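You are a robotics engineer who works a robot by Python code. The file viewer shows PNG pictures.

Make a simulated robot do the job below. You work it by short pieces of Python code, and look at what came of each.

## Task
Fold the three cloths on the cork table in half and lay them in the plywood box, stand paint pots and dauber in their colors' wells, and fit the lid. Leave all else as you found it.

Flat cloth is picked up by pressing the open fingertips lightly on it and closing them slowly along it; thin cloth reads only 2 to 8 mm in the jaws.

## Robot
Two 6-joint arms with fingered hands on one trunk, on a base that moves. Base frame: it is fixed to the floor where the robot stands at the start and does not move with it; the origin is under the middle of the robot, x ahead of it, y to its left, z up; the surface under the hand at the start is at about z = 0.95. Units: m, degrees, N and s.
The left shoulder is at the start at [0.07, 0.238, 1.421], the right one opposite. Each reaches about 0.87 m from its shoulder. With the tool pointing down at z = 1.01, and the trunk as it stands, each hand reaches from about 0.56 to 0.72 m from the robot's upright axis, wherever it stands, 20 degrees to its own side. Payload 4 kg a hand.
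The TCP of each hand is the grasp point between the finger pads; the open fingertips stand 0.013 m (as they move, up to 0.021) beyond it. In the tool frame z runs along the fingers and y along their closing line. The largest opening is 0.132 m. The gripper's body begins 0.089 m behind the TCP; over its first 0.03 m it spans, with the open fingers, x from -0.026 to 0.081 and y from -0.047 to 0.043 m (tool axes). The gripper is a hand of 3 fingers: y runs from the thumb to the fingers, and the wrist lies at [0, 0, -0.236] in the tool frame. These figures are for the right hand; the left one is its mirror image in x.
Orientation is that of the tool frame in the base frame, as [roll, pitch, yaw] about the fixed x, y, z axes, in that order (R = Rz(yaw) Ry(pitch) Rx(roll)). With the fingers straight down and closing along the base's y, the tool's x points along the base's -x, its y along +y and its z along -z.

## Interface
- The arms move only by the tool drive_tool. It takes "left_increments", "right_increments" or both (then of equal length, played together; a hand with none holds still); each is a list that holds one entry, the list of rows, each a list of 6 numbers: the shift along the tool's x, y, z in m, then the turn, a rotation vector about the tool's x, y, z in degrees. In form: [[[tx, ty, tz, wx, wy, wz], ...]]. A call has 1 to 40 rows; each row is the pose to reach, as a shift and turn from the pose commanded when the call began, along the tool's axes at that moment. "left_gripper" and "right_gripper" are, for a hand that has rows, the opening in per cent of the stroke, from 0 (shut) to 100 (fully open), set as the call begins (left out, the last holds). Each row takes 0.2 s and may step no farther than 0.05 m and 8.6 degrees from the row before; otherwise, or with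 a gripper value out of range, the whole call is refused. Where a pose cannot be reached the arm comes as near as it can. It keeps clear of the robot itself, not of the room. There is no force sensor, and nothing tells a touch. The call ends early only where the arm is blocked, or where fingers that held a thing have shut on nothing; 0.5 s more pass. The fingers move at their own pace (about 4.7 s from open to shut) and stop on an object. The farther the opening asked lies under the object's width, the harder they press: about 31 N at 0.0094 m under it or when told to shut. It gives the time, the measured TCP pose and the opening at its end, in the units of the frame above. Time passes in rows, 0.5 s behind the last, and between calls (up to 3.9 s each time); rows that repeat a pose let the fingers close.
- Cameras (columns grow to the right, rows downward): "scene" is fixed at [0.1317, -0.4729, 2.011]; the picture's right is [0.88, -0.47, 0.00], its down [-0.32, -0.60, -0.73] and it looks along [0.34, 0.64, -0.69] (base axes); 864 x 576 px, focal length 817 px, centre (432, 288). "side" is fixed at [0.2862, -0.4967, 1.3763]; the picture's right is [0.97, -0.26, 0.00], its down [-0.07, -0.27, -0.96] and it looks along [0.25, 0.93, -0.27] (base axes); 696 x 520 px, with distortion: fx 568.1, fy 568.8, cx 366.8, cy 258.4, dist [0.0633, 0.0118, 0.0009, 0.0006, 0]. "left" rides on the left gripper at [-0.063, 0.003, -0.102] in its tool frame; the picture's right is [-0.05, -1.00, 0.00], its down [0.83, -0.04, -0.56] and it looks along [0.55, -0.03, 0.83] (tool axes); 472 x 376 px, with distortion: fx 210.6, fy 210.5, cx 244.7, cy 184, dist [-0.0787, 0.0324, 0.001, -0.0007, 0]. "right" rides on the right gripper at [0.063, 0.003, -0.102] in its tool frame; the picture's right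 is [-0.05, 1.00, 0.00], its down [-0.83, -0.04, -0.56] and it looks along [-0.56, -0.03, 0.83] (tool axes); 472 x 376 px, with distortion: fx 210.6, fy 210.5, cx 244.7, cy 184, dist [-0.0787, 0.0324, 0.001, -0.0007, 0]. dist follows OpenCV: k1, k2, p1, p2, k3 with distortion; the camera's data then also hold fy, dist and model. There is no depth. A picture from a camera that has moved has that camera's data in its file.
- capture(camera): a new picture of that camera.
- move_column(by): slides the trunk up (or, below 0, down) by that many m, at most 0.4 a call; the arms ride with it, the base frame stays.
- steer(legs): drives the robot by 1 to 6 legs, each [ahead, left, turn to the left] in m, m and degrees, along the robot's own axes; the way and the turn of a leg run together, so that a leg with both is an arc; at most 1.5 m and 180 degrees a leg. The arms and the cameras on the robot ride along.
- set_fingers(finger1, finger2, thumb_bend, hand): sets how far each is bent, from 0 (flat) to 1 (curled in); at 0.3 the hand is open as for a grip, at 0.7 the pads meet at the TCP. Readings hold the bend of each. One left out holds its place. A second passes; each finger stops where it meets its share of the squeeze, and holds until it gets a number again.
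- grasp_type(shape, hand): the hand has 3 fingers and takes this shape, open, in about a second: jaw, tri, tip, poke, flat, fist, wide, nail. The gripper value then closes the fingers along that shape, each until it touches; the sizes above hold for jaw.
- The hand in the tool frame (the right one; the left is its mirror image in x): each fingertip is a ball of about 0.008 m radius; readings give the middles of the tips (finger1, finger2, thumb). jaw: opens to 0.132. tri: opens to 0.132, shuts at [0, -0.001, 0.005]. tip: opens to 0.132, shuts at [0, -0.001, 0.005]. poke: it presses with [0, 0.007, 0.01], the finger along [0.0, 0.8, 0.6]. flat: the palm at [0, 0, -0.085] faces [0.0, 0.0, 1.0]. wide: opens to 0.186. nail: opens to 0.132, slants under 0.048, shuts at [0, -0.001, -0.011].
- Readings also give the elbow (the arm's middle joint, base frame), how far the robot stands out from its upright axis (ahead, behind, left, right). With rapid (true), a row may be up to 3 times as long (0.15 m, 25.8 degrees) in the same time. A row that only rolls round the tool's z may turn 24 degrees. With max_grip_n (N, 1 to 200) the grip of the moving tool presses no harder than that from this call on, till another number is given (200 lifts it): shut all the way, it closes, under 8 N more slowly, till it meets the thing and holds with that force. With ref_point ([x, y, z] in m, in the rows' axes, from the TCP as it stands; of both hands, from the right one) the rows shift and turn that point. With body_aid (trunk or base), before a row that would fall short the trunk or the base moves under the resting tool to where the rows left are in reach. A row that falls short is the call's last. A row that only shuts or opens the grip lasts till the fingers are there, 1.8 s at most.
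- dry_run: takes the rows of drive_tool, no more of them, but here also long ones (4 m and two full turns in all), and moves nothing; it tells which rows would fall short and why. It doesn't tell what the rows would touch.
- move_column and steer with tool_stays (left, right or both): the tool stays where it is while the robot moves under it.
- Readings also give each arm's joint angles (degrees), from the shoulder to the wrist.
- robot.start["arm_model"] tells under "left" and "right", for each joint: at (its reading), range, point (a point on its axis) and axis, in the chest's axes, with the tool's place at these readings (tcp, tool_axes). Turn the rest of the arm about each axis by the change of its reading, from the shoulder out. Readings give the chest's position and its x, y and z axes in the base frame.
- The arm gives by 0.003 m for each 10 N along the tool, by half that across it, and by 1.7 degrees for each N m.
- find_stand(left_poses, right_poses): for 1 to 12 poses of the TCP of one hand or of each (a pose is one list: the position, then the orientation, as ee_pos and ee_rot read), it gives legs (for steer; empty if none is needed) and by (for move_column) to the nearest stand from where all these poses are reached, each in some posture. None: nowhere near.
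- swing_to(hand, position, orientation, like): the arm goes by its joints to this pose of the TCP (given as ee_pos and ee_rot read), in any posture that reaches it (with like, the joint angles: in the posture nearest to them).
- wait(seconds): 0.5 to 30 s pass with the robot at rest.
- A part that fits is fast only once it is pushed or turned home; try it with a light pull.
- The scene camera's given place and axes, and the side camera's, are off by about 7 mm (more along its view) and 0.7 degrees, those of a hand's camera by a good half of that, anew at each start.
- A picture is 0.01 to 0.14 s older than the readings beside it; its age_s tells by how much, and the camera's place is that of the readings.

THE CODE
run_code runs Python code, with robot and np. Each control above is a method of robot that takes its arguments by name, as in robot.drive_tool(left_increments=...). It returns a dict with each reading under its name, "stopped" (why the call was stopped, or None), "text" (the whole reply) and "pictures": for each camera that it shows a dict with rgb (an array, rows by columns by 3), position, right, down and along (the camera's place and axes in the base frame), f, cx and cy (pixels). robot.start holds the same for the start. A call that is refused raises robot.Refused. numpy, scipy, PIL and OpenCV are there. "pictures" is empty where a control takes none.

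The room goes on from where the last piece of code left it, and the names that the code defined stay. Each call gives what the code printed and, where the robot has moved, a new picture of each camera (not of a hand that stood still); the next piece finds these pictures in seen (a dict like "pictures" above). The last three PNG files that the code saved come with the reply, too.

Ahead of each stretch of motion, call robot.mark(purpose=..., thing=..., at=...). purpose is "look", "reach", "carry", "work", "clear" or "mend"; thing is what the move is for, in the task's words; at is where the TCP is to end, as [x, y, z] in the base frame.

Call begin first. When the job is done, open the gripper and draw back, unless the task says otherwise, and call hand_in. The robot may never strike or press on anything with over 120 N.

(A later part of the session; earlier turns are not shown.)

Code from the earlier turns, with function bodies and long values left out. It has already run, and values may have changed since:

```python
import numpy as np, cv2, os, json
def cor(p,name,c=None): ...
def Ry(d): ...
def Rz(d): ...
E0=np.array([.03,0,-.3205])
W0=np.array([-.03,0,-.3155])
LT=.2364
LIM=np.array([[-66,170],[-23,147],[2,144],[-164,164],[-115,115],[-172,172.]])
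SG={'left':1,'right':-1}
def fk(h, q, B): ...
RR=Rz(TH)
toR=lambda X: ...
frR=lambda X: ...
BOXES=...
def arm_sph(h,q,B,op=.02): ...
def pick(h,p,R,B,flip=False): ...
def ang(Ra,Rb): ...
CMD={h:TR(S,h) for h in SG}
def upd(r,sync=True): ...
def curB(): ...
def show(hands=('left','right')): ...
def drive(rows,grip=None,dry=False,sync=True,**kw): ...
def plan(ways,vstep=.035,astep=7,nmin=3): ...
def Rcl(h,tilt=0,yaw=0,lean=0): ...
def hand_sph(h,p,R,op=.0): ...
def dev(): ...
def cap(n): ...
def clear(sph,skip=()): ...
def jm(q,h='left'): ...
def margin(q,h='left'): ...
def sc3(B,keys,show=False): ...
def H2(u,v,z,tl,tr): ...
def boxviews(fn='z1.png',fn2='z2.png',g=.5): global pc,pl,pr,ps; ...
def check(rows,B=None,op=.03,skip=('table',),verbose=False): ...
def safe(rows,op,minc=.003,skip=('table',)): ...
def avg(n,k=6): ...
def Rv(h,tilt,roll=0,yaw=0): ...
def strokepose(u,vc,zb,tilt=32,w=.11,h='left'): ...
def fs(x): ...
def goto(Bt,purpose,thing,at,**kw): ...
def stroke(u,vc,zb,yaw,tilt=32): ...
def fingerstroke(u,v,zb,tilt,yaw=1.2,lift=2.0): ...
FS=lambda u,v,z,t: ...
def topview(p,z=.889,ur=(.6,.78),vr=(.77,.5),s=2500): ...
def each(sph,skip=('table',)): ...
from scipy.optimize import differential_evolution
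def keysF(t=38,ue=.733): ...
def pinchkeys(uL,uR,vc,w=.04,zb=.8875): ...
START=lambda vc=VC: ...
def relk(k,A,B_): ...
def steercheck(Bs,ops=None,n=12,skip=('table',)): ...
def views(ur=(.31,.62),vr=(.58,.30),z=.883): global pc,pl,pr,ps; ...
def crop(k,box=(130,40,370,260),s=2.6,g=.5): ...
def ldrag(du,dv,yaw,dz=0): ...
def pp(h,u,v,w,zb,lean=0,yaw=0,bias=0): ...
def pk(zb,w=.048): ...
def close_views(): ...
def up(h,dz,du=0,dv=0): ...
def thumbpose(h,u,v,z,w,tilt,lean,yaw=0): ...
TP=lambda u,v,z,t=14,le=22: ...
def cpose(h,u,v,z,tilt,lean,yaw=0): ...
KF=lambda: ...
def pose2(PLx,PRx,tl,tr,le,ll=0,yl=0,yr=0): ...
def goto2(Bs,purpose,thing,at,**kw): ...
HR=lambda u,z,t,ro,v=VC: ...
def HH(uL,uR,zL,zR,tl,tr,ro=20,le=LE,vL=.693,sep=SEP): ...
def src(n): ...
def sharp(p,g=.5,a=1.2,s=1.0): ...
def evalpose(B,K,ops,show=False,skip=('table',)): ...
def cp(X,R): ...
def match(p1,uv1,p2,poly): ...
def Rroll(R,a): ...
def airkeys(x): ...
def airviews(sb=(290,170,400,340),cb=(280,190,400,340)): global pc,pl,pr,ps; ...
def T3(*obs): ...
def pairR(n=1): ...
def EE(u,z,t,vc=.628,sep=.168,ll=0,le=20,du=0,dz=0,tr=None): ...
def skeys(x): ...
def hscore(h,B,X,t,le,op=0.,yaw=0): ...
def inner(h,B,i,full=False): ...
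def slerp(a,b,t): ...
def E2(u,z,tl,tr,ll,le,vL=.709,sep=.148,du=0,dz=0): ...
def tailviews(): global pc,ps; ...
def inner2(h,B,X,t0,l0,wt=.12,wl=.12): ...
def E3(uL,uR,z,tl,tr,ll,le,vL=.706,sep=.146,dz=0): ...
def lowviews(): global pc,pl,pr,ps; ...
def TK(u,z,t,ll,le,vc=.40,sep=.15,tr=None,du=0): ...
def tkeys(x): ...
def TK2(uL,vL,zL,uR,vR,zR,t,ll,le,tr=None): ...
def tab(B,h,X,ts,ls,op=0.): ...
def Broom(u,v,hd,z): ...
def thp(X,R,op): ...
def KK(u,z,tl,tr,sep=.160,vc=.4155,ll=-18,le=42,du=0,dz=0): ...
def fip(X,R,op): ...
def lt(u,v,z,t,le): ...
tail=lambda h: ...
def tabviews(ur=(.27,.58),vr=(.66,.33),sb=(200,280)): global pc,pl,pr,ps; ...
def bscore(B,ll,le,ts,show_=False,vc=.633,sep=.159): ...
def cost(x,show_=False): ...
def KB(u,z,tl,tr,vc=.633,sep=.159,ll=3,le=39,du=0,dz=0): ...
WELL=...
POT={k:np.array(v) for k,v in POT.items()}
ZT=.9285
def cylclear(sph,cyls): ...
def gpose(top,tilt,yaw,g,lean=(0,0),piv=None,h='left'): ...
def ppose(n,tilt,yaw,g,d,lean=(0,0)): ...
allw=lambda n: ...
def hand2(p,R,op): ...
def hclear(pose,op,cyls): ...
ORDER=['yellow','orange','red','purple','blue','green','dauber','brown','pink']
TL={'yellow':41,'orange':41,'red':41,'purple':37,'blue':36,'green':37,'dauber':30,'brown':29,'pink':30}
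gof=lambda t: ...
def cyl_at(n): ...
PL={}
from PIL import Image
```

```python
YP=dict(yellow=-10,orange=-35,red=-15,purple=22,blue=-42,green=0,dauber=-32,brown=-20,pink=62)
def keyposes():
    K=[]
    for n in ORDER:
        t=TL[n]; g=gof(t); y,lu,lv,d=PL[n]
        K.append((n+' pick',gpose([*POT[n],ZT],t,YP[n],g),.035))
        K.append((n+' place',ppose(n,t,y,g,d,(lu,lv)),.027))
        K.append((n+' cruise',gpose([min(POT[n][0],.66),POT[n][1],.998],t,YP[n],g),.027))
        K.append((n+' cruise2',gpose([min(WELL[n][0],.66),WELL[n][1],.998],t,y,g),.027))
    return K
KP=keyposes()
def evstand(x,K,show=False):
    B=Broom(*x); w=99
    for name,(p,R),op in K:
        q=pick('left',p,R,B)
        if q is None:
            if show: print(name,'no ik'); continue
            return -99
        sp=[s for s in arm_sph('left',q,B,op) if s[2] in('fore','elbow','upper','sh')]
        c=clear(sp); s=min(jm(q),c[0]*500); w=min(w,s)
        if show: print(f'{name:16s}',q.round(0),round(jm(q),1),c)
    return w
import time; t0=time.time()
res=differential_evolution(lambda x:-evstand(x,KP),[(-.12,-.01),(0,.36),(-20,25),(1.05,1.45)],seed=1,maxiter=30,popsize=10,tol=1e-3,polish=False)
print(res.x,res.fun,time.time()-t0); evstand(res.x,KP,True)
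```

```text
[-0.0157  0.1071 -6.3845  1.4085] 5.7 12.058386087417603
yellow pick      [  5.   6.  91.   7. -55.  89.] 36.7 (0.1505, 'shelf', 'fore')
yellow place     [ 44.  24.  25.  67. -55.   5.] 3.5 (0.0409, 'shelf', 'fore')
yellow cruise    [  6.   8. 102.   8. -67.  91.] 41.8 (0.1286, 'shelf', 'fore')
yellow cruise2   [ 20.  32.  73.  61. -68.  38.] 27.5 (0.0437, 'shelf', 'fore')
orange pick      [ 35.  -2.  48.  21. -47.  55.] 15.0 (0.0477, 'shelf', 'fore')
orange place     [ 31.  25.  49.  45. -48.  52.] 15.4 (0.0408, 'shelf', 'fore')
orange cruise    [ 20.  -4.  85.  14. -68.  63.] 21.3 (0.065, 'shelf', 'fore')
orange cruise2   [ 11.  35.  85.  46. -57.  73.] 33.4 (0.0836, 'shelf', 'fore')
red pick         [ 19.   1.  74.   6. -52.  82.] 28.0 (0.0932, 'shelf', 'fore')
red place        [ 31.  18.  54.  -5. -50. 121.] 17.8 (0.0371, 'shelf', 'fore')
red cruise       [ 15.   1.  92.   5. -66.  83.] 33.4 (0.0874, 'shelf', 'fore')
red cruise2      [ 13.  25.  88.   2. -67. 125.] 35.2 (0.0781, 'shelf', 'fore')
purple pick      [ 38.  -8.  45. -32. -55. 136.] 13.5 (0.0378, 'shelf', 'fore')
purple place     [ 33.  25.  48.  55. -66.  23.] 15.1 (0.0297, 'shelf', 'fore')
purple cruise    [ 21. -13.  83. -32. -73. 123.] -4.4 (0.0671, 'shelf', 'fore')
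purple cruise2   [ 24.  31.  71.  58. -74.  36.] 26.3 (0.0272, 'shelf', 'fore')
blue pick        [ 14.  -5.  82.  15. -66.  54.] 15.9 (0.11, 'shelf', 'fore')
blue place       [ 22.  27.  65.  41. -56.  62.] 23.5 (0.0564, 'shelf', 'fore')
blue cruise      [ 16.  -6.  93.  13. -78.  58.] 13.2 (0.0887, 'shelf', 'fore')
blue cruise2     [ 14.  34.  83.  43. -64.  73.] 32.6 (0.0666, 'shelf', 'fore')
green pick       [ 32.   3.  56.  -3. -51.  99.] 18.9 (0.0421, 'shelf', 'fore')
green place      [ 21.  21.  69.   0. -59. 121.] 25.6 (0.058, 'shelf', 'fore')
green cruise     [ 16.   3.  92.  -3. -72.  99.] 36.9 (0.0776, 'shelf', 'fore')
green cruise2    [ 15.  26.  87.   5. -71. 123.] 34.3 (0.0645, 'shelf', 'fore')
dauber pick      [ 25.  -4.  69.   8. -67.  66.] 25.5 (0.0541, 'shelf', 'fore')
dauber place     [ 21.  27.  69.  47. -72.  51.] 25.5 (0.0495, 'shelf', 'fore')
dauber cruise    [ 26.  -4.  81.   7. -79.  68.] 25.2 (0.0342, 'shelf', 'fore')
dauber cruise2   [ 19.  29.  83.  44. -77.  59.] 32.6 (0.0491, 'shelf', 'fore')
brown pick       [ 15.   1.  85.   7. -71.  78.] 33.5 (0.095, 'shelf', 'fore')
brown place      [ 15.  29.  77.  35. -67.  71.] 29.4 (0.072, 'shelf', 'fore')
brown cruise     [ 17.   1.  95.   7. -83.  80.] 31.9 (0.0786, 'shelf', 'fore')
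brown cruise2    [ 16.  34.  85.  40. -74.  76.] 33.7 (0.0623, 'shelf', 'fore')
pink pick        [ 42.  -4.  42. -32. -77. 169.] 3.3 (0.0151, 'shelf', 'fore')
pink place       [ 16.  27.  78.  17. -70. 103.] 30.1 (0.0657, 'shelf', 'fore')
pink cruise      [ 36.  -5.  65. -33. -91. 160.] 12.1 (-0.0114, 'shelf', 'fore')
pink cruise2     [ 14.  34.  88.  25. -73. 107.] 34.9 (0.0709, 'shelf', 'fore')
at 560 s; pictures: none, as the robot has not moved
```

```python
YS=np.arange(-100,95,5)
CP={};CW={}
for n in ORDER:
    t=TL[n]; g=gof(t); cy=cyl_at(n); op=.035 if n!='dauber' else .026; op2=.0275 if n!='dauber' else .017
    CP[n]=np.array([hclear(gpose([*POT[n],ZT],t,y,g),op,cy)[0] for y in YS])
    # deepest insertion with 1.5 mm clearance
    D=[]
    for y in YS:
        dd=[d for d in np.arange(.002,.0241,.002) if hclear(ppose(n,t,y,g,d),op2,cy)[0]>=.0015]
        D.append(max(dd) if dd else 0)
    CW[n]=np.array(D)
print('yaw    ',' '.join(f'{y:3d}' for y in YS))
for n in ORDER: print(f'{n:7s}',' '.join(f'{c*1000:3.0f}' for c in CP[n]))
print()
for n in ORDER: print(f'{n:7s}',' '.join(f'{c*1000:3.0f}' for c in CW[n]))
```

```text
yaw     -100 -95 -90 -85 -80 -75 -70 -65 -60 -55 -50 -45 -40 -35 -30 -25 -20 -15 -10  -5   0   5  10  15  20  25  30  35  40  45  50  55  60  65  70  75  80  85  90
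yellow   -5  -5  -4  -2   1  -0  -3  -5  -6  -6  -7  -7  -7  -7  -7  -6  -4   0   3   1  -2  -4  -6  -6  -6  -6  -6  -5  -4  -2   1   4   7  11  14  17  16  17  18
orange  -38 -24 -12 -12  -9  -6  -2   1   5  10   9   8   7   8   9  11   7   3  -1  -5  -8 -10 -11 -11 -11 -11 -11 -11 -11 -11 -11 -11 -11  -9  -7  -5  -8 -12 -12
red      -6  -2  -3  -3  -3  -3  -2  -1  -0   1   2   4   6   8   9  11  13  15  13  12  11  10  10  10   9   5   1  -2  -4  -6  -7  -7  -6  -3   0   1  -1  -3  -5
purple  -37 -25 -12 -12 -11  -9  -6  -2  -5  -8 -10 -10 -10 -10 -10  -7  -4  -0   3   3   3   3   4   5   6   7   8  10  11  13  15  10   5   1  -3  -7 -11 -12 -14
blue     -2  -3  -2   0   3   6   9  10  11  12  14  15  14  10   5   1  -3  -6  -7  -9 -10 -10 -10 -10 -10 -10 -10 -10 -10 -10 -10 -10  -9  -9  -7  -7  -4  -5  -7
green   -39 -33 -21 -12 -12 -12 -12 -10  -7  -3  -3  -3  -3  -3  -3  -2  -2  -0   2   4   7   8   5   3   1   0   0   1   2   5   7   2  -3  -7 -12 -12 -12 -12 -22
dauber   -4   2   8  13  16  16  16  16  16  16  16  16  17  18  20  20  17  15  14  14  13  11   9   8   7   7   7   7   8   9  10  12  15  17  20  22  22  22  21
brown    14  14  14  14  14  14  14  14  15  17  21  23  23  23  23  23  23  23  23  23  23  23  23  23  23  23  23  23  23  23  23  23  23  23  23  23  23  23  23
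pink      2  -1  -4  -6 -10 -10 -10 -10 -10 -10 -10  -9  -9  -8  -8  -9 -10 -10 -10 -10 -10 -10 -10 -10 -10  -9  -8  -6  -4  -2   1   3   5   6   8  10   5  -0  -6

yellow    0   0   0   0   0   0   0   0   0   0   2   0   0   0   0   0   0   0   0   0   0   0   0   0   0   0   0   0   0   0   0   0   0   0   0   0   0   0   0
orange    0   0   0   0   0   0   0   0   0   0   2   2   2   4  16  16  16  16  16  16  16  16  14  14  14  14  16  16  16  16  12   0   0   0   0   0   0   0   0
red       0   0   0   0   0   0   0   0   0   0   2   2   2   4   4   4   4   4   4   6   6   6   6   8  10  14  16  16  16  16  12   0   0   0   0   0   0   0   0
purple   10  16  16  16  16  16  16  16  16  16  16   0   0   0   0   0   0   0   0   0   0   0   0   0   0   0   0   0   0   0   0   0   2   4   6   0   0   0   0
blue     10  16  18  18  18  18  18  18  18  18  18  18  18  18  18  18  18  18  18  18  18  18  16  16  16  16  18  18  18  18  18  18  18  18  18  18  18  18  14
green     0   0   0   0   0   0  12  10   8   8   6   6   6   6   6   6   6   6   6   6   6   8   8  10  12  16  16  16  16  16  16  16  16  16  16  16  16  16  14
dauber    0   0   0   0   0   0   0   0   0   0   0  12  12   6   2   0   0   0   0   0   0   0   0   0   0   0   0   0   0   0   0   0   0   0   0   0   0   0   0
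brown     0   0   0   0   0   0   0   0   0   0   0   0  12  12  14  16  20  20  20  20  18  10   8   6   4   2   0   0   0   0   0   0   0   0   0   0   0   0   0
pink      0   0   0   0   0   0   0   0   0   0   0   8   8   8   8   8   8   8   8   8  10  10   6   6   4   2   0   0   0   0   0   0   0   0   0   0   0   0   0
at 560 s; pictures: none, as the robot has not moved
```

```python
OPT={'yellow':([-10],[None]),'orange':([-50,-40,-30,-25],[-30,-20,-10,0]),'red':([-30,-15,0,10],[25,30]),'purple':([-5,0,10,20],[None]),'blue':([-55,-45,-35],[-40,-20,0]),'green':([0,5],[25]),'dauber':([-40,-25],[None]),'brown':([-20],[-20,-10]),'pink':([57,62,68],[None])}
def groups():
    G=[]
    for n in ORDER:
        t=TL[n]; g=gof(t); y,lu,lv,d=PL[n]
        G.append((n+' pick',[(yy,gpose([*POT[n],ZT],t,yy,g)) for yy in OPT[n][0]]))
        G.append((n+' place',[(y,ppose(n,t,y,g,d,(lu,lv))) if yy is None else (yy,ppose(n,t,yy,g,d)) for yy in OPT[n][1]]))
    return G
GG=groups()
def armsc(B,p,R,h='left'):
    q=pick(h,p,R,B)
    if q is None: return -99,None,None
    sp=[s for s in arm_sph(h,q,B,.03) if s[2] in('fore','elbow','upper','sh')]
    c=clear(sp); return min(jm(q,h),c[0]*500),q,c
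def evstand2(x,G,show=False):
    B=Broom(*x); w=99
    for name,opts in G:
        o=[(armsc(B,*P),y) for y,P in opts]; b=max(o,key=lambda a:a[0][0]); w=min(w,b[0][0])
        if show: print(f'{name:14s}',round(b[1]),round(b[0][0],1),None if b[0][1] is None else b[0][1].round(0),b[0][2])
        elif w<-50: return w
    return w
for seed,zr in((1,(1.05,1.25)),(2,(1.25,1.45))):
    res=differential_evolution(lambda x:-evstand2(x,GG),[(-.1,0.),(-.05,.3),(-25,25),zr],seed=seed,maxiter=30,popsize=10,tol=1e-3,polish=False)
    print(res.x,res.fun); evstand2(res.x,GG,True)
```

```text
[-0.0086  0.0618 -1.6258  1.2498] -17.65
yellow pick    -10 31.1 [ 14.  11. 110.  14. -82.  89.] (0.0622, 'table', 'fore')
yellow place   -47 17.7 [ 44.  28.  53.  59. -74.  27.] (0.0602, 'shelf', 'fore')
orange pick    -30 28.3 [ 37.  -4.  75.  13. -74.  66.] (0.0676, 'shelf', 'fore')
orange place   0 28.3 [ 35.  24.  75.  23. -70.  87.] (0.0605, 'shelf', 'fore')
red pick       -30 32.3 [ 28.   8.  89.  25. -79.  67.] (0.0647, 'table', 'fore')
red place      25 25.9 [ 38.  21.  71.   3. -72. 112.] (0.0518, 'shelf', 'fore')
purple pick    -5 30.0 [ 36.  -2.  78.  -2. -77.  90.] (0.0604, 'shelf', 'fore')
purple place   -50 21.6 [ 40.  29.  64.  54. -86.  35.] (0.0433, 'shelf', 'fore')
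blue pick      -45 20.1 [ 23.  -5. 100.  18. -94.  56.] (0.064, 'table', 'fore')
blue place     0 33.8 [ 29.  27.  86.  25. -79.  92.] (0.0723, 'shelf', 'fore')
green pick     0 28.6 [ 37.   4.  76.   1. -76.  93.] (0.0572, 'shelf', 'fore')
green place    25 32.6 [ 31.  25.  83.   8. -81. 114.] (0.0654, 'shelf', 'fore')
dauber pick    -40 21.4 [ 34.  -3.  85.  14. -94.  59.] (0.0562, 'shelf', 'fore')
dauber place   -37 22.7 [ 32.  31.  81.  50. -92.  58.] (0.0557, 'shelf', 'fore')
brown pick     -20 17.7 [ 25.   2. 101.  10. -97.  77.] (0.0654, 'table', 'fore')
brown place    -20 28.5 [ 26.  36.  88.  43. -87.  74.] (0.0778, 'shelf', 'fore')
pink pick      57 17.6 [ 42.  -5.  70. -31. -97. 146.] (0.0353, 'shelf', 'fore')
pink place     9 24.1 [ 28.  33.  89.  24. -91. 100.] (0.0684, 'shelf', 'fore')
[-0.0042  0.0533 -2.016   1.2546] -17.8
yellow pick    -10 32.9 [ 12.  14. 110.  16. -81.  90.] (0.0658, 'table', 'fore')
yellow place   -47 17.9 [ 43.  29.  54.  61. -74.  27.] (0.0598, 'shelf', 'fore')
orange pick    -25 30.0 [ 34.  -5.  78.   9. -73.  71.] (0.0702, 'shelf', 'fore')
orange place   0 28.7 [ 33.  26.  75.  24. -69.  88.] (0.0602, 'shelf', 'fore')
red pick       -30 33.3 [ 26.  10.  90.  27. -79.  67.] (0.0667, 'table', 'fore')
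red place      25 25.8 [ 36.  23.  72.   4. -71. 112.] (0.0515, 'shelf', 'fore')
purple pick    0 30.3 [ 35.  -2.  79.  -5. -77.  95.] (0.0606, 'shelf', 'fore')
purple place   -50 21.4 [ 39.  31.  65.  55. -86.  34.] (0.0429, 'shelf', 'fore')
blue pick      -45 21.4 [ 21.  -3. 101.  19. -94.  56.] (0.0642, 'table', 'fore')
blue place     0 34.0 [ 27.  30.  86.  27. -78.  92.] (0.072, 'shelf', 'fore')
green pick     0 28.6 [ 35.   5.  78.   3. -76.  93.] (0.0572, 'shelf', 'fore')
green place    25 32.6 [ 29.  27.  84.  10. -80. 114.] (0.0651, 'shelf', 'fore')
dauber pick    -25 23.1 [ 30.  -6.  90.   5. -92.  72.] (0.0674, 'shelf', 'fore')
dauber place   -37 23.9 [ 30.  33.  81.  52. -91.  58.] (0.0554, 'shelf', 'fore')
brown pick     -20 18.1 [ 23.   4. 102.  12. -97.  78.] (0.0667, 'table', 'fore')
brown place    -20 30.2 [ 24.  38.  88.  46. -85.  74.] (0.0777, 'shelf', 'fore')
pink pick      57 17.8 [ 41.  -4.  72. -30. -97. 146.] (0.0356, 'shelf', 'fore')
pink place     9 25.5 [ 26.  35.  89.  26. -90. 100.] (0.0683, 'shelf', 'fore')
at 560 s; pictures: none, as the robot has not moved
```

```python
BP=Broom(-.012,.06,-1.7,1.25); B0=curB(); B1=B0.copy(); B1[3]=BP[3]
print(evstand2([-.012,.06,-1.7,1.25],GG))
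def tq(h,q):
    q=np.array(q,float); print(h,q,round(jm(q,h),1))
    for nm,B in(('now',B0),('up',B1),('mid',(B1+BP)/2),('new',BP)):
        f=fk(h,q,B); sp=arm_sph(h,q,B,.035); print('   ',nm,'tcp',toR(f['p']).round(3),'z',toR(f['R'][:,2]).round(2),'W',toR(f['W']).round(3),'E',toR(f['E']).round(3),clear(sp))
for q in ([22,-6,112,0,-80,70],[25,-6,108,5,-78,80],[18,-5,118,5,-78,80]): tq('left',q)
for q in ([15,0,118,0,-80,0],[10,5,120,0,-72,0],[20,5,112,0,-75,0]): tq('right',q)
```

```text
16.80180285710688
left [ 22.  -6. 112.   0. -80.  70.] 17.0
    now tcp [0.537 0.713 0.889] z [ 0.8   0.11 -0.58] W [0.347 0.687 1.027] E [0.109 0.618 0.83 ] (-0.0088, 'table', 'tip')
    up tcp [0.537 0.713 1.025] z [ 0.8   0.11 -0.58] W [0.347 0.687 1.163] E [0.109 0.618 0.966] (0.0163, 'wall', 'finger')
    mid tcp [0.605 0.462 1.025] z [ 0.81 -0.02 -0.58] W [0.413 0.467 1.163] E [0.167 0.436 0.966] (0.0369, 'shelf', 'cam')
    new tcp [0.656 0.206 1.025] z [ 0.8  -0.15 -0.58] W [0.467 0.24  1.163] E [0.219 0.248 0.966] (0.0252, 'shelf', 'cam')
left [ 25.  -6. 108.   5. -78.  80.] 19.6
    now tcp [0.561 0.695 0.899] z [ 0.83  0.03 -0.56] W [0.365 0.689 1.031] E [0.123 0.621 0.838] (-0.0049, 'table', 'tip')
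    up tcp [0.561 0.695 1.035] z [ 0.83  0.03 -0.56] W [0.365 0.689 1.167] E [0.123 0.621 0.974] (0.0302, 'wall', 'finger')
    mid tcp [0.625 0.441 1.035] z [ 0.82 -0.1  -0.56] W [0.431 0.466 1.167] E [0.181 0.437 0.974] (0.0188, 'shelf', 'cam')
    new tcp [0.673 0.182 1.035] z [ 0.8  -0.23 -0.56] W [0.485 0.237 1.167] E [0.234 0.247 0.974] (0.0156, 'shelf', 'cam')
left [ 18.  -5. 118.   5. -78.  80.] 16.5
    now tcp [0.521 0.7   0.903] z [ 0.85  0.06 -0.52] W [0.319 0.687 1.026] E [0.088 0.618 0.82 ] (-0.0003, 'table', 'tip')
    up tcp [0.521 0.7   1.039] z [ 0.85  0.06 -0.52] W [0.319 0.687 1.161] E [0.088 0.618 0.956] (0.0269, 'wall', 'finger')
    mid tcp [0.587 0.452 1.039] z [ 0.85 -0.08 -0.52] W [0.385 0.471 1.161] E [0.146 0.44  0.956] (0.0489, 'shelf', 'cam')
    new tcp [0.637 0.199 1.039] z [ 0.83 -0.21 -0.52] W [0.441 0.249 1.161] E [0.2   0.255 0.956] (0.015, 'shelf', 'cam')
right [ 15.   0. 118.   0. -80.   0.] 26.0
    now tcp [0.608 0.286 0.863] z [ 0.77  0.19 -0.6 ] W [0.425 0.24  1.006] E [0.181 0.18  0.812] (-0.0167, 'table', 'fore')
    up tcp [0.608 0.286 0.999] z [ 0.77  0.19 -0.6 ] W [0.425 0.24  1.141] E [0.181 0.18  0.948] (0.0665, 'bright', 'tip')
    mid tcp [0.608 0.03  0.999] z [ 0.8   0.07 -0.6 ] W [0.42  0.014 1.141] E [ 0.169 -0.008  0.948] (0.012, 'white', 'tip')
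    new tcp [ 0.591 -0.222  0.999] z [ 0.8  -0.06 -0.6 ] W [ 0.403 -0.208  1.141] E [ 0.152 -0.19   0.948] (0.012, 'white', 'tip')
right [ 10.   5. 120.   0. -72.   0.] 24.0
    now tcp [0.61  0.255 0.86 ] z [ 0.84  0.15 -0.53] W [0.413 0.22  0.984] E [0.162 0.146 0.805] (-0.0177, 'table', 'fore')
    up tcp [0.61  0.255 0.995] z [ 0.84  0.15 -0.53] W [0.413 0.22  1.12 ] E [0.162 0.146 0.941] (0.0538, 'white', 'fore')
    mid tcp [ 0.605 -0.001  0.995] z [ 0.85  0.01 -0.53] W [ 0.404 -0.004  1.12 ] E [ 0.145 -0.038  0.941] (0.0074, 'white', 'tip')
    new tcp [ 0.584 -0.252  0.995] z [ 0.84 -0.12 -0.53] W [ 0.385 -0.224  1.12 ] E [ 0.124 -0.216  0.941] (0.0074, 'white', 'tip')
right [ 20.   5. 112.   0. -75.   0.] 32.0
    now tcp [0.654 0.26  0.885] z [ 0.83  0.13 -0.54] W [0.458 0.228 1.013] E [0.213 0.159 0.825] (-0.0404, 'table', 'fore')
    up tcp [0.654 0.26  1.021] z [ 0.83  0.13 -0.54] W [0.458 0.228 1.149] E [0.213 0.159 0.96 ] (0.0514, 'white', 'fore')
    mid tcp [ 0.649 -0.003  1.021] z [ 0.84  0.   -0.54] W [ 0.45  -0.004  1.149] E [ 0.197 -0.034  0.96 ] (0.0129, 'white', 'fore')
    new tcp [ 0.627 -0.261  1.021] z [ 0.83 -0.13 -0.54] W [ 0.43  -0.23   1.149] E [ 0.176 -0.22   0.96 ] (0.0194, 'white', 'fore')
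at 560 s; pictures: none, as the robot has not moved
```

```python
def xfer(pose,Bfrom,Bto):
    D=Rz(Bto[2]-Bfrom[2]); a=np.array([Bfrom[0],Bfrom[1],Bfrom[3]]); b=np.array([Bto[0],Bto[1],Bto[3]])
    return b+D@(pose[0]-a),D@pose[1]
Lnew=(frR(np.array([.615,.185,1.0])),Rv('left',45,0,-12)); Lnow=xfer(Lnew,BP,B1); print(toR(Lnow[0]))
fR=fk('right',np.array([14,5,118,0,-73,0.]),B1); Rpark=(fR['p'],fR['R']); print(toR(Rpark[0]),toR(xfer(Rpark,B1,BP)[0]))
pl,Rl=CMD['left']; pr,Rr=CMD['right']
Lw1=(pl+frR(np.array([-.03,-.004,.025])),slerp(CMD['left'],Lnow,.08)[1])
Lw2=(frR(np.array([.575,.695,1.012])),slerp(CMD['left'],Lnow,.55)[1])
Rw=(pr+frR(np.array([-.045,-.01,.03])),RR@Ry(-8)@RR.T@Rr)
rows1=plan({'left':[Lw1,Lw2,Lnow],'right':[Rw]},vstep=.035,astep=7.5)
print(check(rows1,op=.025,skip=(),verbose=True))
for B in (B0,(B0+B1)/2,B1):
    print(evalpose(B,{'left':Lnow,'right':Rw},{'left':.03,'right':.021},True,skip=()))
```

```text
[0.5047 0.6802 1.    ]
[0.6273 0.2579 1.0147] [ 0.6006 -0.2545  1.0147]
    0 left [0.687 0.712 0.984] [ 55.  -7.  72.  -1. -76.  -7.] (0.0226, 'bfront', 'finger')
    0 right [0.691 0.55  0.979] [ 53. -16.  72.  14. -75.   9.] (0.0169, 'table', 'elbow')
    1 left [0.674 0.71  0.996] [ 55.  -8.  76.  -2. -80.  -4.] (0.0329, 'bfront', 'finger')
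    1 right [0.687 0.549 0.982] [ 52. -16.  74.  13. -76.   9.] (0.0131, 'table', 'elbow')
    2 left [0.654 0.708 1.004] [ 53.  -8.  82.  -3. -84.   2.] (0.038, 'bfront', 'finger')
    2 right [0.681 0.548 0.985] [ 51. -17.  76.  12. -76.   8.] (0.0091, 'table', 'elbow')
    3 left [0.638 0.705 1.007] [ 52.  -9.  87.  -4. -87.   9.] (0.0396, 'bfront', 'finger')
    3 right [0.678 0.547 0.988] [ 50. -17.  78.  12. -77.   8.] (0.0069, 'table', 'elbow')
    4 left [0.624 0.703 1.009] [ 50.  -9.  90.  -4. -90.  16.] (0.0403, 'bfront', 'tip')
    4 right [0.675 0.546 0.99 ] [ 50. -18.  79.  11. -77.   8.] (0.0055, 'table', 'elbow')
    5 left [0.611 0.701 1.01 ] [ 49. -10.  93.  -5. -93.  22.] (0.0413, 'bfront', 'tip')
    5 right [0.672 0.546 0.991] [ 49. -18.  80.  11. -77.   7.] (0.0044, 'table', 'elbow')
    6 left [0.598 0.699 1.011] [ 48. -10.  96.  -6. -95.  29.] (0.0417, 'wall', 'finger')
    6 right [0.67  0.545 0.993] [ 49. -18.  81.  10. -77.   7.] (0.0035, 'table', 'elbow')
    7 left [0.585 0.697 1.012] [ 47. -10.  99.  -6. -98.  36.] (0.0404, 'wall', 'finger')
    7 right [0.667 0.544 0.995] [ 48. -19.  82.  10. -78.   7.] (0.0028, 'table', 'elbow')
    8 left [0.572 0.694 1.012] [  46.  -11.  102.   -7. -100.   43.] (0.0399, 'wall', 'finger')
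    8 right [0.664 0.544 0.997] [ 48. -19.  83.  10. -78.   7.] (0.0024, 'table', 'elbow')
    9 left [0.559 0.692 1.011] [  45.  -11.  105.   -7. -103.   49.] (0.0401, 'wall', 'finger')
    9 right [0.661 0.543 0.999] [ 47. -19.  84.   9. -78.   6.] (0.0021, 'table', 'elbow')
    10 left [0.547 0.69  1.01 ] [  44.  -12.  107.   -7. -105.   56.] (0.0411, 'wall', 'finger')
    10 right [0.658 0.542 1.   ] [ 47. -20.  86.   9. -78.   6.] (0.0022, 'table', 'elbow')
    11 left [0.535 0.687 1.008] [  43.  -12.  110.   -8. -107.   63.] (0.0428, 'wall', 'finger')
    11 right [0.655 0.542 1.002] [ 46. -20.  87.   8. -79.   5.] (0.0025, 'table', 'elbow')
    12 left [0.523 0.685 1.006] [  42.  -12.  112.   -8. -108.   69.] (0.0454, 'wall', 'finger')
    12 right [0.652 0.541 1.004] [ 46. -20.  88.   8. -79.   5.] (0.0031, 'table', 'elbow')
    13 left [0.513 0.682 1.003] [  41.  -12.  114.   -8. -110.   75.] (0.0482, 'wall', 'finger')
    13 right [0.65  0.541 1.006] [ 45. -21.  89.   7. -79.   5.] (0.0039, 'table', 'elbow')
    14 left [0.507 0.681 1.001] [  40.  -13.  116.   -8. -111.   79.] (0.0492, 'wall', 'finger')
    14 right [0.648 0.54  1.007] [ 45. -21.  89.   7. -79.   4.] (0.0044, 'table', 'elbow')
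    15 left [0.505 0.68  1.   ] [  40.  -13.  116.   -8. -111.   81.] (0.0494, 'wall', 'finger')
    15 right [0.648 0.54  1.008] [ 45. -21.  90.   7. -79.   4.] (0.0047, 'table', 'elbow')
  rows 16 {'left': [(0.0226, 'bfront', 'finger', 0), (3.9, 15, array([  40.,  -13.,  116.,   -8., -111.,   81.]))], 'right': [(0.0021, 'table', 'elbow', 9), (-1.7, 15, array([ 45., -21.,  90.,   7., -79.,   4.]))]} between (0.0641, 'cam', 'cam', 2)
0.0021
   left [0.505 0.68  1.   ] [  40.  -13.  116.   -8. -111.   81.] 3.9 {}
   right [0.648 0.54  1.008] [ 45. -21.  90.   7. -79.   4.] -5.2 {}
   between (0.1064, 'finger', 'cam')
-5.2065828696931185
   left [0.505 0.68  1.   ] [  29.  -13.  117.   -7. -101.   80.] 2.8 {}
   right [0.648 0.54  1.008] [ 37. -21.  89.   8. -72.   0.] -11.0 {}
   between (0.1064, 'finger', 'cam')
-11.032161979294415
   left [0.505 0.68  1.   ] [ 20. -12. 115.  -6. -91.  79.] -3.3 {}
   right [0.648 0.54  1.008] [ 31. -20.  85.  11. -63.  -3.] -12.8 {}
   between (0.1064, 'finger', 'cam')
-12.845010429351643
at 560 s; pictures: none, as the robot has not moved
```

```python
Lnew=(frR(np.array([.635,.205,1.0])),Rv('left',45,0,-12)); Lnow=xfer(Lnew,BP,B1); print(toR(Lnow[0]))
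Lw2=(frR(np.array([.585,.705,1.01])),slerp(CMD['left'],Lnow,.55)[1])
for Rw in [(frR(np.array([.69,.44,1.005])),Rcl('right',50,5,30)),(frR(np.array([.70,.40,1.0])),Rcl('right',52,5,20)),(frR(np.array([.69,.36,1.005])),Rcl('right',54,5,12))]:
    Rw1=(pr+frR(np.array([-.004,-.02,.022])),slerp(CMD['right'],Rw,.15)[1])
    rows1=plan({'left':[Lw1,Lw2,Lnow],'right':[Rw1,Rw]},vstep=.035,astep=7.5)
    print(check(rows1,op=.025,skip=()))
    for B in (B0,(B0+B1)/2,B1):
        print(evalpose(B,{'left':Lnow,'right':Rw},{'left':.03,'right':.021},True,skip=()))
```

```text
[0.5175 0.7054 1.    ]
  rows 16 {'left': [(0.0225, 'bfront', 'finger', 0), (5.5, 15, array([  42.,   -6.,  112.,   -1., -109.,   84.]))], 'right': [(-0.0109, 'table', 'upper', 15), (6.2, 0, array([ 54., -16.,  71.,  14., -75.,   9.]))]} between (0.069, 'cam', 'cam', 0)
-0.0109
   left [0.518 0.705 1.   ] [  42.   -6.  112.   -1. -109.   84.] 5.5 {'wall': (0.0231, 'finger')}
   right [0.69  0.44  1.005] [ 48.  -6.  89.  17. -85.   4.] 30.2 {'shelf': (0.0243, 'wrist')}
   between (0.2159, 'finger', 'cam')
-4.36
   left [0.518 0.705 1.   ] [  32.   -6.  113.   -0. -100.   83.] 14.8 {'wall': (0.0231, 'finger')}
   right [0.69  0.44  1.005] [ 41.  -6.  88.  18. -77.   1.] 35.1 {'shelf': (0.0253, 'wrist')}
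   between (0.2159, 'finger', 'cam')
10.12
   left [0.518 0.705 1.   ] [ 23.  -6. 111.   0. -90.  82.] 18.2 {'wall': (0.0231, 'finger')}
   right [0.69  0.44  1.005] [ 35.  -6.  85.  19. -69.  -3.] 32.2 {'shelf': (0.0264, 'wrist')}
   between (0.2159, 'finger', 'cam')
10.56
  rows 16 {'left': [(0.0225, 'bfront', 'finger', 0), (5.5, 15, array([  42.,   -6.,  112.,   -1., -109.,   84.]))], 'right': [(-0.0165, 'table', 'elbow', 15), (6.1, 0, array([ 54., -16.,  71.,  14., -75.,   9.]))]} between (0.0688, 'cam', 'cam', 0)
-0.0165
   left [0.518 0.705 1.   ] [  42.   -6.  112.   -1. -109.   84.] 5.5 {'wall': (0.0231, 'finger')}
   right [0.7 0.4 1. ] [ 47.  -6.  92.   7. -86.   4.] 29.5 {}
   between (0.234, 'finger', 'cam')
-6.6000000000000005
   left [0.518 0.705 1.   ] [  32.   -6.  113.   -0. -100.   83.] 14.8 {'wall': (0.0231, 'finger')}
   right [0.7 0.4 1. ] [ 39.  -6.  92.   7. -77.   3.] 35.1 {}
   between (0.234, 'finger', 'cam')
10.440000000000001
   left [0.518 0.705 1.   ] [ 23.  -6. 111.   0. -90.  82.] 18.2 {'wall': (0.0231, 'finger')}
   right [0.7 0.4 1. ] [ 33.  -6.  89.   8. -68.   1.] 30.2 {}
   between (0.234, 'finger', 'cam')
13.04
  rows 16 {'left': [(0.0225, 'bfront', 'finger', 0), (5.5, 15, array([  42.,   -6.,  112.,   -1., -109.,   84.]))], 'right': [(-0.024, 'table', 'elbow', 15), (5.8, 4, array([ 53., -16.,  79.,   8., -81.,  10.]))]} between (0.0681, 'cam', 'cam', 1)
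-0.024
   left [0.518 0.705 1.   ] [  42.   -6.  112.   -1. -109.   84.] 5.5 {'wall': (0.0231, 'finger')}
   right [0.69  0.36  1.005] [ 44.  -6.  99.  -1. -88.   4.] 26.6 {}
   between (0.2509, 'finger', 'cam')
-9.6
   left [0.518 0.705 1.   ] [  32.   -6.  113.   -0. -100.   83.] 14.8 {'wall': (0.0231, 'finger')}
   right [0.69  0.36  1.005] [ 36.  -6.  99.  -1. -80.   3.] 31.5 {}
   between (0.2509, 'finger', 'cam')
9.16
   left [0.518 0.705 1.   ] [ 23.  -6. 111.   0. -90.  82.] 18.2 {'wall': (0.0231, 'finger')}
   right [0.69  0.36  1.005] [ 29.  -6.  96.  -1. -70.   3.] 26.2 {}
   between (0.2509, 'finger', 'cam')
13.919999999999998
at 560 s; pictures: none, as the robot has not moved
```

```python
def fo(x):
    K={'right':(frR(np.array(x[:3])),Rcl('right',x[3],x[5],x[4]))}
    w=min(evalpose(B,K,{'right':.021},skip=()) for B in (B0,B1))
    c=clear(hand_sph('right',*K['right'],.021))[0]
    return -min(w,c*400,8)+np.linalg.norm(K['right'][0]-pr)*10+ang(K['right'][1],Rr)*.03
res=differential_evolution(fo,[(.66,.73),(.42,.56),(.98,1.02),(40,65),(10,45),(-10,15)],seed=1,maxiter=40,popsize=10,tol=1e-3,polish=False)
print(res.x.round(3),res.fun); x=res.x; Rw=(frR(np.array(x[:3])),Rcl('right',x[3],x[5],x[4]))
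rows1=plan({'left':[Lw1,Lw2,Lnow],'right':[Rw]},vstep=.035,astep=7.5)
print(check(rows1,op=.025,skip=()))
for B in (B0,(B0+B1)/2,B1):
    print(evalpose(B,{'left':Lnow,'right':Rw},{'left':.03,'right':.021},True,skip=()), clear(arm_sph('right',pick('right',*Rw,B),B,.021)))
```

```text
[ 0.692  0.551  0.98  43.087 38.491  0.379] -7.960079318789585
  rows 16 {'left': [(0.0225, 'bfront', 'finger', 0), (5.5, 15, array([  42.,   -6.,  112.,   -1., -109.,   84.]))], 'right': [(0.0186, 'table', 'elbow', 0), (6.0, 15, array([ 54., -16.,  71.,  13., -75.,   9.]))]} between (0.0636, 'cam', 'cam', 1)
0.0186
   left [0.518 0.705 1.   ] [  42.   -6.  112.   -1. -109.   84.] 5.5 {'wall': (0.0231, 'finger')}
   right [0.692 0.551 0.98 ] [ 54. -16.  71.  13. -75.   9.] 17.9 {'bfront': (0.0294, 'finger')}
   between (0.1394, 'finger', 'cam')
5.526288091323707 (0.0205, 'table', 'elbow')
   left [0.518 0.705 1.   ] [  32.   -6.  113.   -0. -100.   83.] 14.8 {'wall': (0.0231, 'finger')}
   right [0.692 0.551 0.98 ] [ 48. -16.  69.  14. -68.   5.] 14.2 {'shelf': (0.0298, 'wrist'), 'bfront': (0.0294, 'finger')}
   between (0.1394, 'finger', 'cam')
11.92 (0.0294, 'bfront', 'finger')
   left [0.518 0.705 1.   ] [ 23.  -6. 111.   0. -90.  82.] 18.2 {'wall': (0.0231, 'finger')}
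   right [0.692 0.551 0.98 ] [ 43. -15.  64.  16. -60.   1.] 12.3 {'shelf': (0.0286, 'wrist'), 'bfront': (0.0294, 'finger')}
   between (0.1394, 'finger', 'cam')
11.44 (0.0286, 'shelf', 'wrist')
at 560 s; pictures: none, as the robot has not moved
```

```python
print(evalpose(B1,{h:CMD[h] for h in SG},{'left':.022,'right':.021},True,skip=()))
robot.mark(purpose='clear',thing='cloths in the box',at=[float(v) for v in CMD['left'][0]])
r=robot.move_column(by=float(B1[3]-curB()[3]),tool_stays='both'); upd(r); print(r['stopped']); show(); print(curB())
```

```text
left [0.691 0.713 0.978] [ 44.  -7.  65.  -1. -58.  -9.] 23.7 {'handle': (0.0278, 'elbow'), 'bfront': (0.0203, 'finger')}
   right [0.693 0.55  0.978] [ 43. -15.  64.  17. -59.   1.] 12.9 {'bfront': (0.0276, 'finger')}
   between (0.0696, 'cam', 'cam')
11.12
None
t 562.1 stopped None base [-0.0723, 0.3632, 16.6] chest [-0.0677  0.3645 16.3743  1.2498]
  left room [0.691  0.7132 0.9779] z-axis [ 0.784  0.09  -0.615] y-axis [0.617 0.004 0.787] open 0.0218 q [ 44.6  -6.9  65.5  -1.1 -58.2  -8.7] tips [[-0.0124, 0.0174, 0.0051], [0.0118, 0.0178, 0.0048], [0.0007, -0.0195, 0.0036]]
  right room [0.6917 0.5497 0.9772] z-axis [ 0.531  0.626 -0.571] y-axis [ 0.733 -0.001  0.681] open 0.0211 q [ 43.  -14.7  64.7  16.3 -59.8   1.5] tips [[0.0129, 0.0177, 0.005], [-0.0121, 0.0179, 0.0044], [-0.0005, -0.0191, 0.0039]]
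[-0.0677  0.3645 16.3743  1.2498]
at 562 s; pictures: scene, side
```

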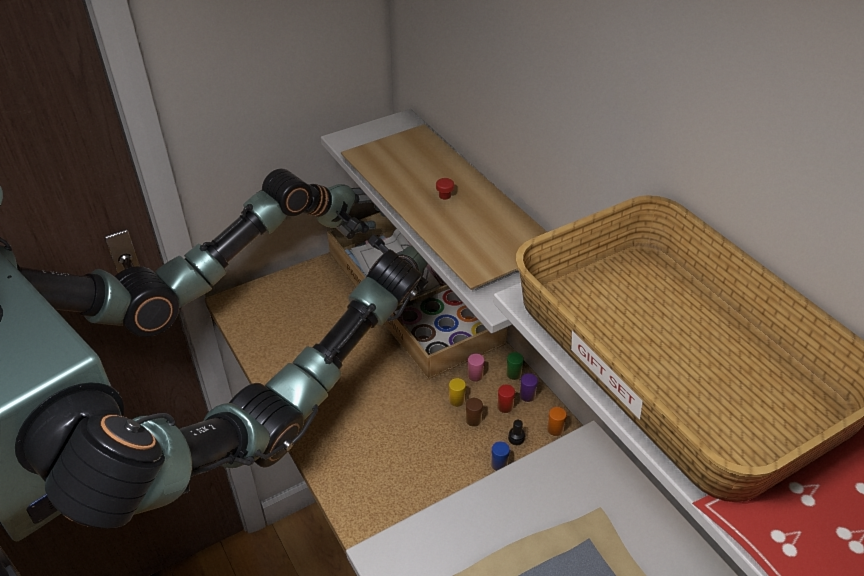

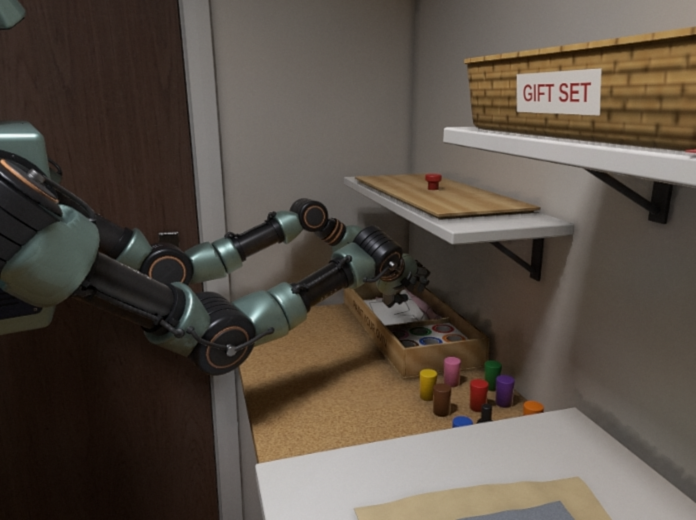

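```python
B1=curB(); pl,Rl=CMD['left']; pr,Rr=CMD['right']
Lnow=xfer(Lnew,BP,B1)
Lw1=(pl+frR(np.array([-.03,-.002,.022])),slerp(CMD['left'],Lnow,.08)[1])
Lw2=(frR(np.array([.585,.705,1.008])),slerp(CMD['left'],Lnow,.55)[1])
Rw1=(pr+frR(np.array([-.012,-.03,.022])),slerp(CMD['right'],Rpark,.12)[1])
rows1=plan({'left':[Lw1,Lw2,Lnow],'right':[Rw1,Rpark]},vstep=.038,astep=7.8)
print(check(rows1,op=.035,skip=(),verbose=False)); print(safe(rows1,.035,skip=()))
for f in np.linspace(0,1,6):
    B=B1+(BP-B1)*f
    print(f,[clear(arm_sph(h,pick(h,*P,B1),B,.035)) for h,P in(('left',Lnow),('right',Rpark))])
```

```text
rows 16 {'left': [(0.0201, 'bfront', 'finger', 0), (5.3, 10, array([ 28.,  -8., 103.,  -3., -85.,  56.]))], 'right': [(0.0258, 'shelf', 'wrist', 1), (1.6, 5, array([ 34., -15.,  86.,   6., -70.,   2.]))]} between (0.0701, 'cam', 'cam', 0)
0.0201
  rows 16 {'left': [(0.0201, 'bfront', 'finger', 0), (5.3, 10, array([ 28.,  -8., 103.,  -3., -85.,  56.]))], 'right': [(0.0258, 'shelf', 'wrist', 1), (1.6, 5, array([ 34., -15.,  86.,   6., -70.,   2.]))]} between (0.0701, 'cam', 'cam', 0)
True
0.0 [(0.0219, 'wall', 'finger'), (0.0548, 'white', 'fore')]
0.2 [(0.0645, 'bfront', 'tip'), (0.0089, 'white', 'fore')]
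0.4 [(0.0472, 'bfront', 'tip'), (0.0121, 'white', 'fore')]
0.6000000000000001 [(0.0369, 'bfront', 'tip'), (0.0167, 'white', 'fore')]
0.8 [(0.0397, 'bright', 'tip'), (0.0225, 'white', 'fore')]
1.0 [(0.0409, 'shelf', 'cam'), (0.0266, 'white', 'finger')]
at 562 s; pictures: scene, side
```

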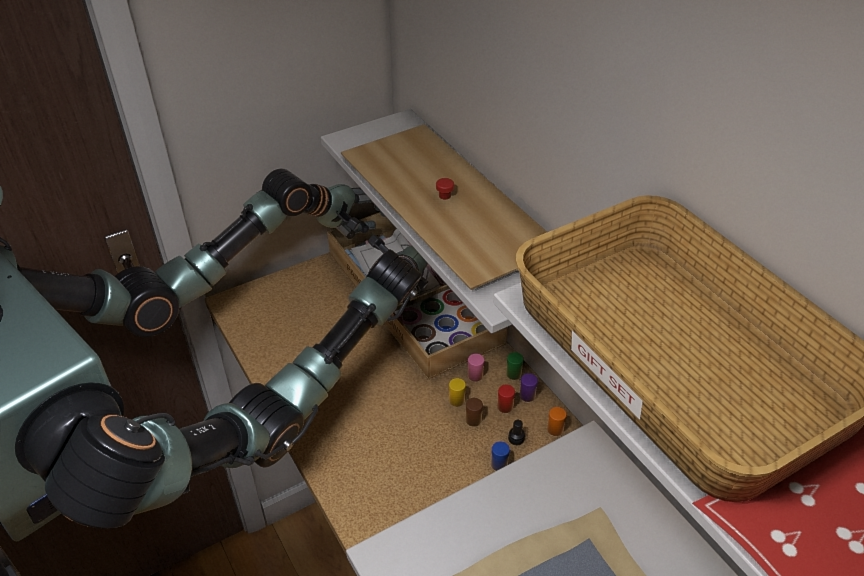

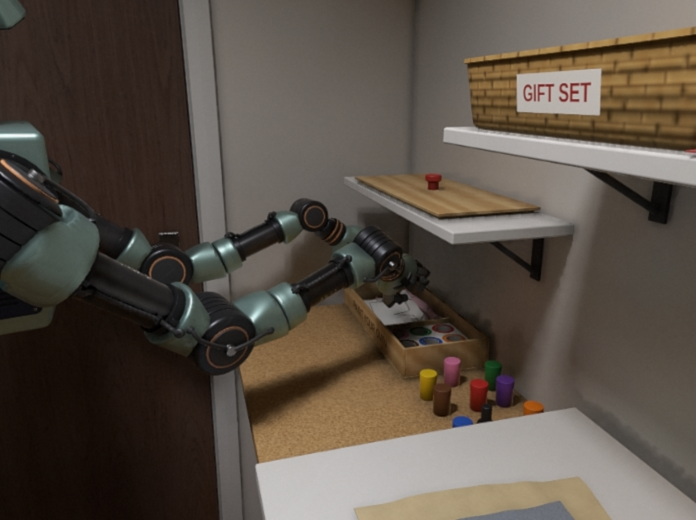

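```python
fR=fk('right',np.array([4,6,128,0,-75,0.]),B1); Rpark=(fR['p'],fR['R']); print(toR(Rpark[0]),toR(xfer(Rpark,B1,BP)[0]))
Rw1=(pr+frR(np.array([-.012,-.045,.022])),slerp(CMD['right'],Rpark,.15)[1])
rows1=plan({'left':[Lw1,Lw2,Lnow],'right':[Rw1,Rpark]},vstep=.04,astep=7.8)
ok=safe(rows1,.035,minc=.015,skip=())
cs=[]
for f in np.linspace(0,1,11):
    B=B1+(BP-B1)*f
    cs.append([clear(arm_sph(h,pick(h,*P,B1),B,.035)) for h,P in(('left',Lnow),('right',Rpark))])
print(min(c[0] for c in cs),min(c[1] for c in cs))
if ok and min(c[1] for c in cs)[0]>.025:
    robot.mark(purpose='clear',thing='cloths in the box',at=[float(v) for v in Lnow[0]])
    r=drive(rows1,{'left':.035}); show()
```

```text
[0.5704 0.2453 0.9938] [ 0.5423 -0.249   0.994 ]
  rows 16 {'left': [(0.0202, 'bfront', 'finger', 0), (5.3, 10, array([ 28.,  -8., 103.,  -3., -85.,  56.]))], 'right': [(0.0225, 'bright', 'tip', 10), (2.3, 8, array([ 25., -11., 101.,   4., -75.,  -2.]))]} between (0.0718, 'cam', 'cam', 0)
(0.0219, 'wall', 'finger') (0.0061, 'white', 'tip')
at 562 s; pictures: scene, side
```

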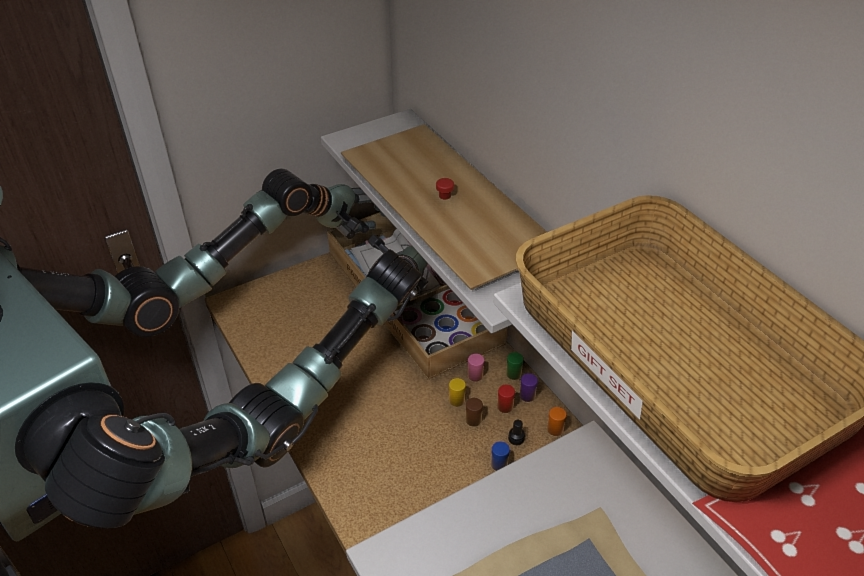

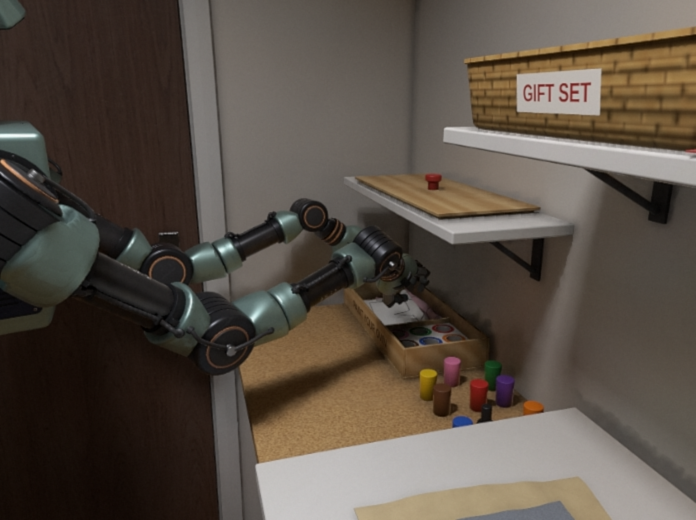

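```python
fR=fk('right',np.array([4,6,128,0,-64,0.]),B1); Rpark=(fR['p'],fR['R']); print(toR(Rpark[0]),toR(xfer(Rpark,B1,BP)[0]))
Rw1=(pr+frR(np.array([-.012,-.05,.022])),slerp(CMD['right'],Rpark,.15)[1])
rows1=plan({'left':[Lw1,Lw2,Lnow],'right':[Rw1,Rpark]},vstep=.04,astep=7.8)
ok=safe(rows1,.035,minc=.015,skip=())
cs=[]
for f in np.linspace(0,1,11):
    B=B1+(BP-B1)*f
    cs.append([clear(arm_sph(h,pick(h,*P,B1),B,.035 if h=='left' else .021)) for h,P in(('left',Lnow),('right',Rpark))])
print(min(c[0] for c in cs),min(c[1] for c in cs))
if ok and min(c[1] for c in cs)[0]>.025:
    robot.mark(purpose='clear',thing='cloths in the box',at=[float(v) for v in Lnow[0]])
    r=drive(rows1,{'left':.035}); show()
```

```text
[0.5898 0.2542 1.0338] [ 0.5635 -0.2464  1.034 ]
  rows 16 {'left': [(0.0202, 'bfront', 'finger', 0), (5.3, 10, array([ 28.,  -8., 103.,  -3., -85.,  56.]))], 'right': [(0.0257, 'bfront', 'finger', 0), (2.4, 8, array([ 25., -11., 102.,   5., -71.,  -2.]))]} between (0.0722, 'cam', 'cam', 0)
(0.0219, 'wall', 'finger') (0.0409, 'white', 'finger')
t 565.8 stopped None base [-0.0723, 0.3632, 16.6] chest [-0.069   0.3634 16.3743  1.2495]
  left room [0.5179 0.7052 1.0005] z-axis [ 0.706  0.072 -0.705] y-axis [-0.097  0.995  0.005] open 0.0354 q [ 23.5  -5.6 111.    0.5 -89.5  81.8] tips [[-0.012, 0.0242, 0.0058], [0.0118, 0.025, 0.0055], [-0.0004, -0.0254, 0.0045]]
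  right room [0.5899 0.2535 1.0329] z-axis [ 0.911  0.185 -0.368] y-axis [0.337 0.179 0.924] open 0.0211 q [  4.2   6.7 127.6   0.7 -63.4   0.4] tips [[0.0129, 0.0177, 0.005], [-0.0121, 0.0179, 0.0044], [-0.0005, -0.0191, 0.0039]]
at 566 s; pictures: scene, right, left, side
```

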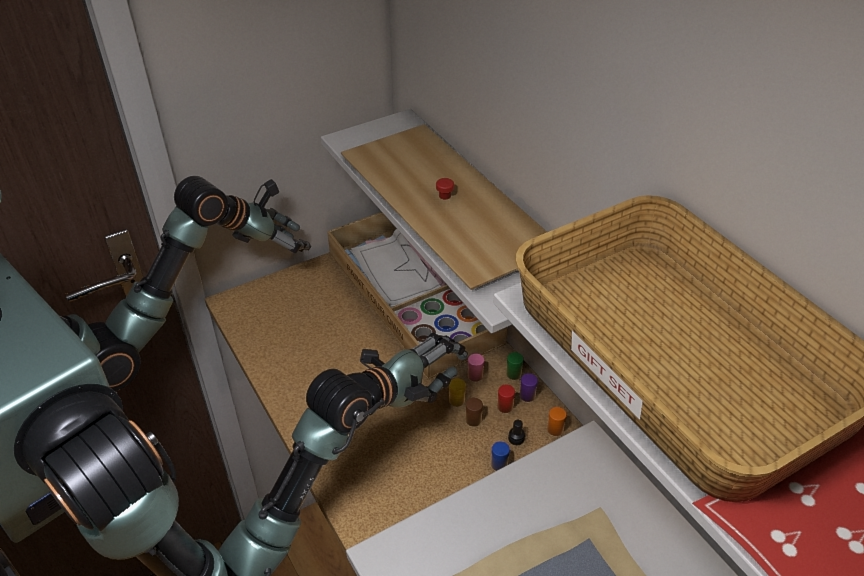

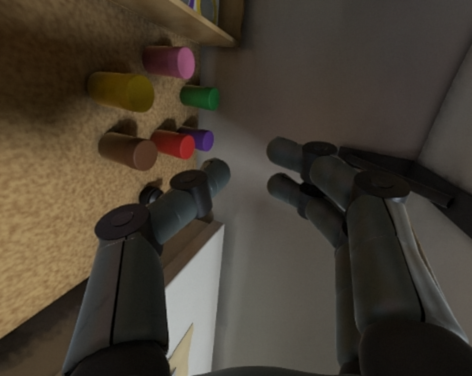

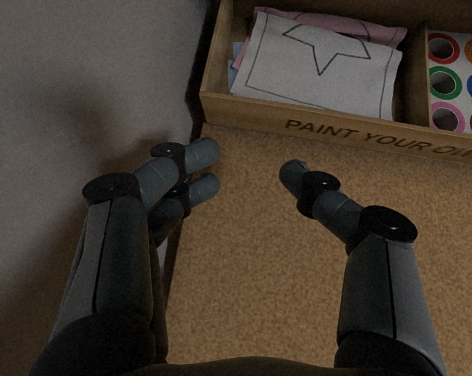

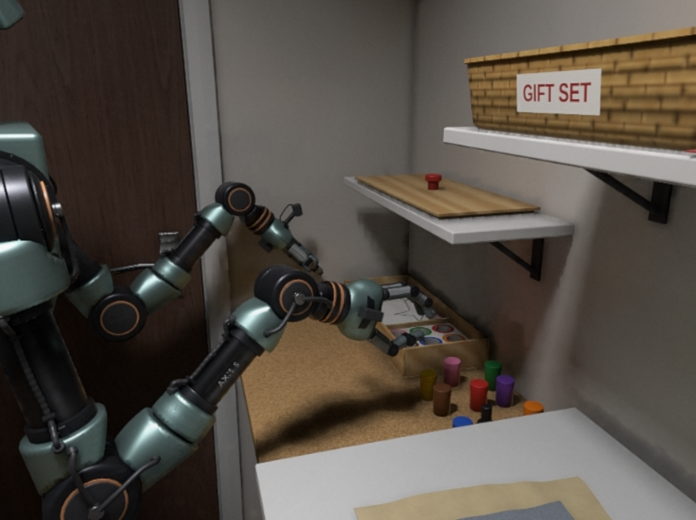

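```python
pR0=cor(avg('right',6),'right'); pL0=cor(avg('left',8),'left')
print(steercheck([BP],skip=()))
r=goto(BP,'reach','yellow paint pot',Lnew[0]); show(); print(curB(),BP)
```

```text
steer {'left': (0.0216, 'wall', 'finger', np.float64(0.0)), 'right': (0.0412, 'white', 'finger', np.float64(0.36))}
0.0216
leg [0.014077676631105113, -0.3097665443878149, -18.074342772201298]
t 568.3 stopped None base [-0.0185, 0.0629, -2.5] chest [-0.0183  0.0627 -2.2121  1.2495]
  left room [0.6341 0.203  1.001 ] z-axis [ 0.692 -0.151 -0.706] y-axis [0.216 0.976 0.004] open 0.0354 q [ 23.5  -5.9 111.1   0.  -89.6  82.2] tips [[-0.012, 0.0242, 0.0058], [0.0118, 0.025, 0.0055], [-0.0004, -0.0254, 0.0045]]
  right room [ 0.5587 -0.2485  1.0329] z-axis [ 0.923 -0.115 -0.368] y-axis [0.376 0.063 0.924] open 0.0211 q [  4.2   6.8 127.6   0.7 -63.3   0.4] tips [[0.0129, 0.0177, 0.005], [-0.0121, 0.0179, 0.0044], [-0.0005, -0.0191, 0.0039]]
[-0.0183  0.0627 -2.2121  1.2495] [-0.0145  0.0594 -1.7     1.25  ]
at 568 s; pictures: scene, right, left, side
```

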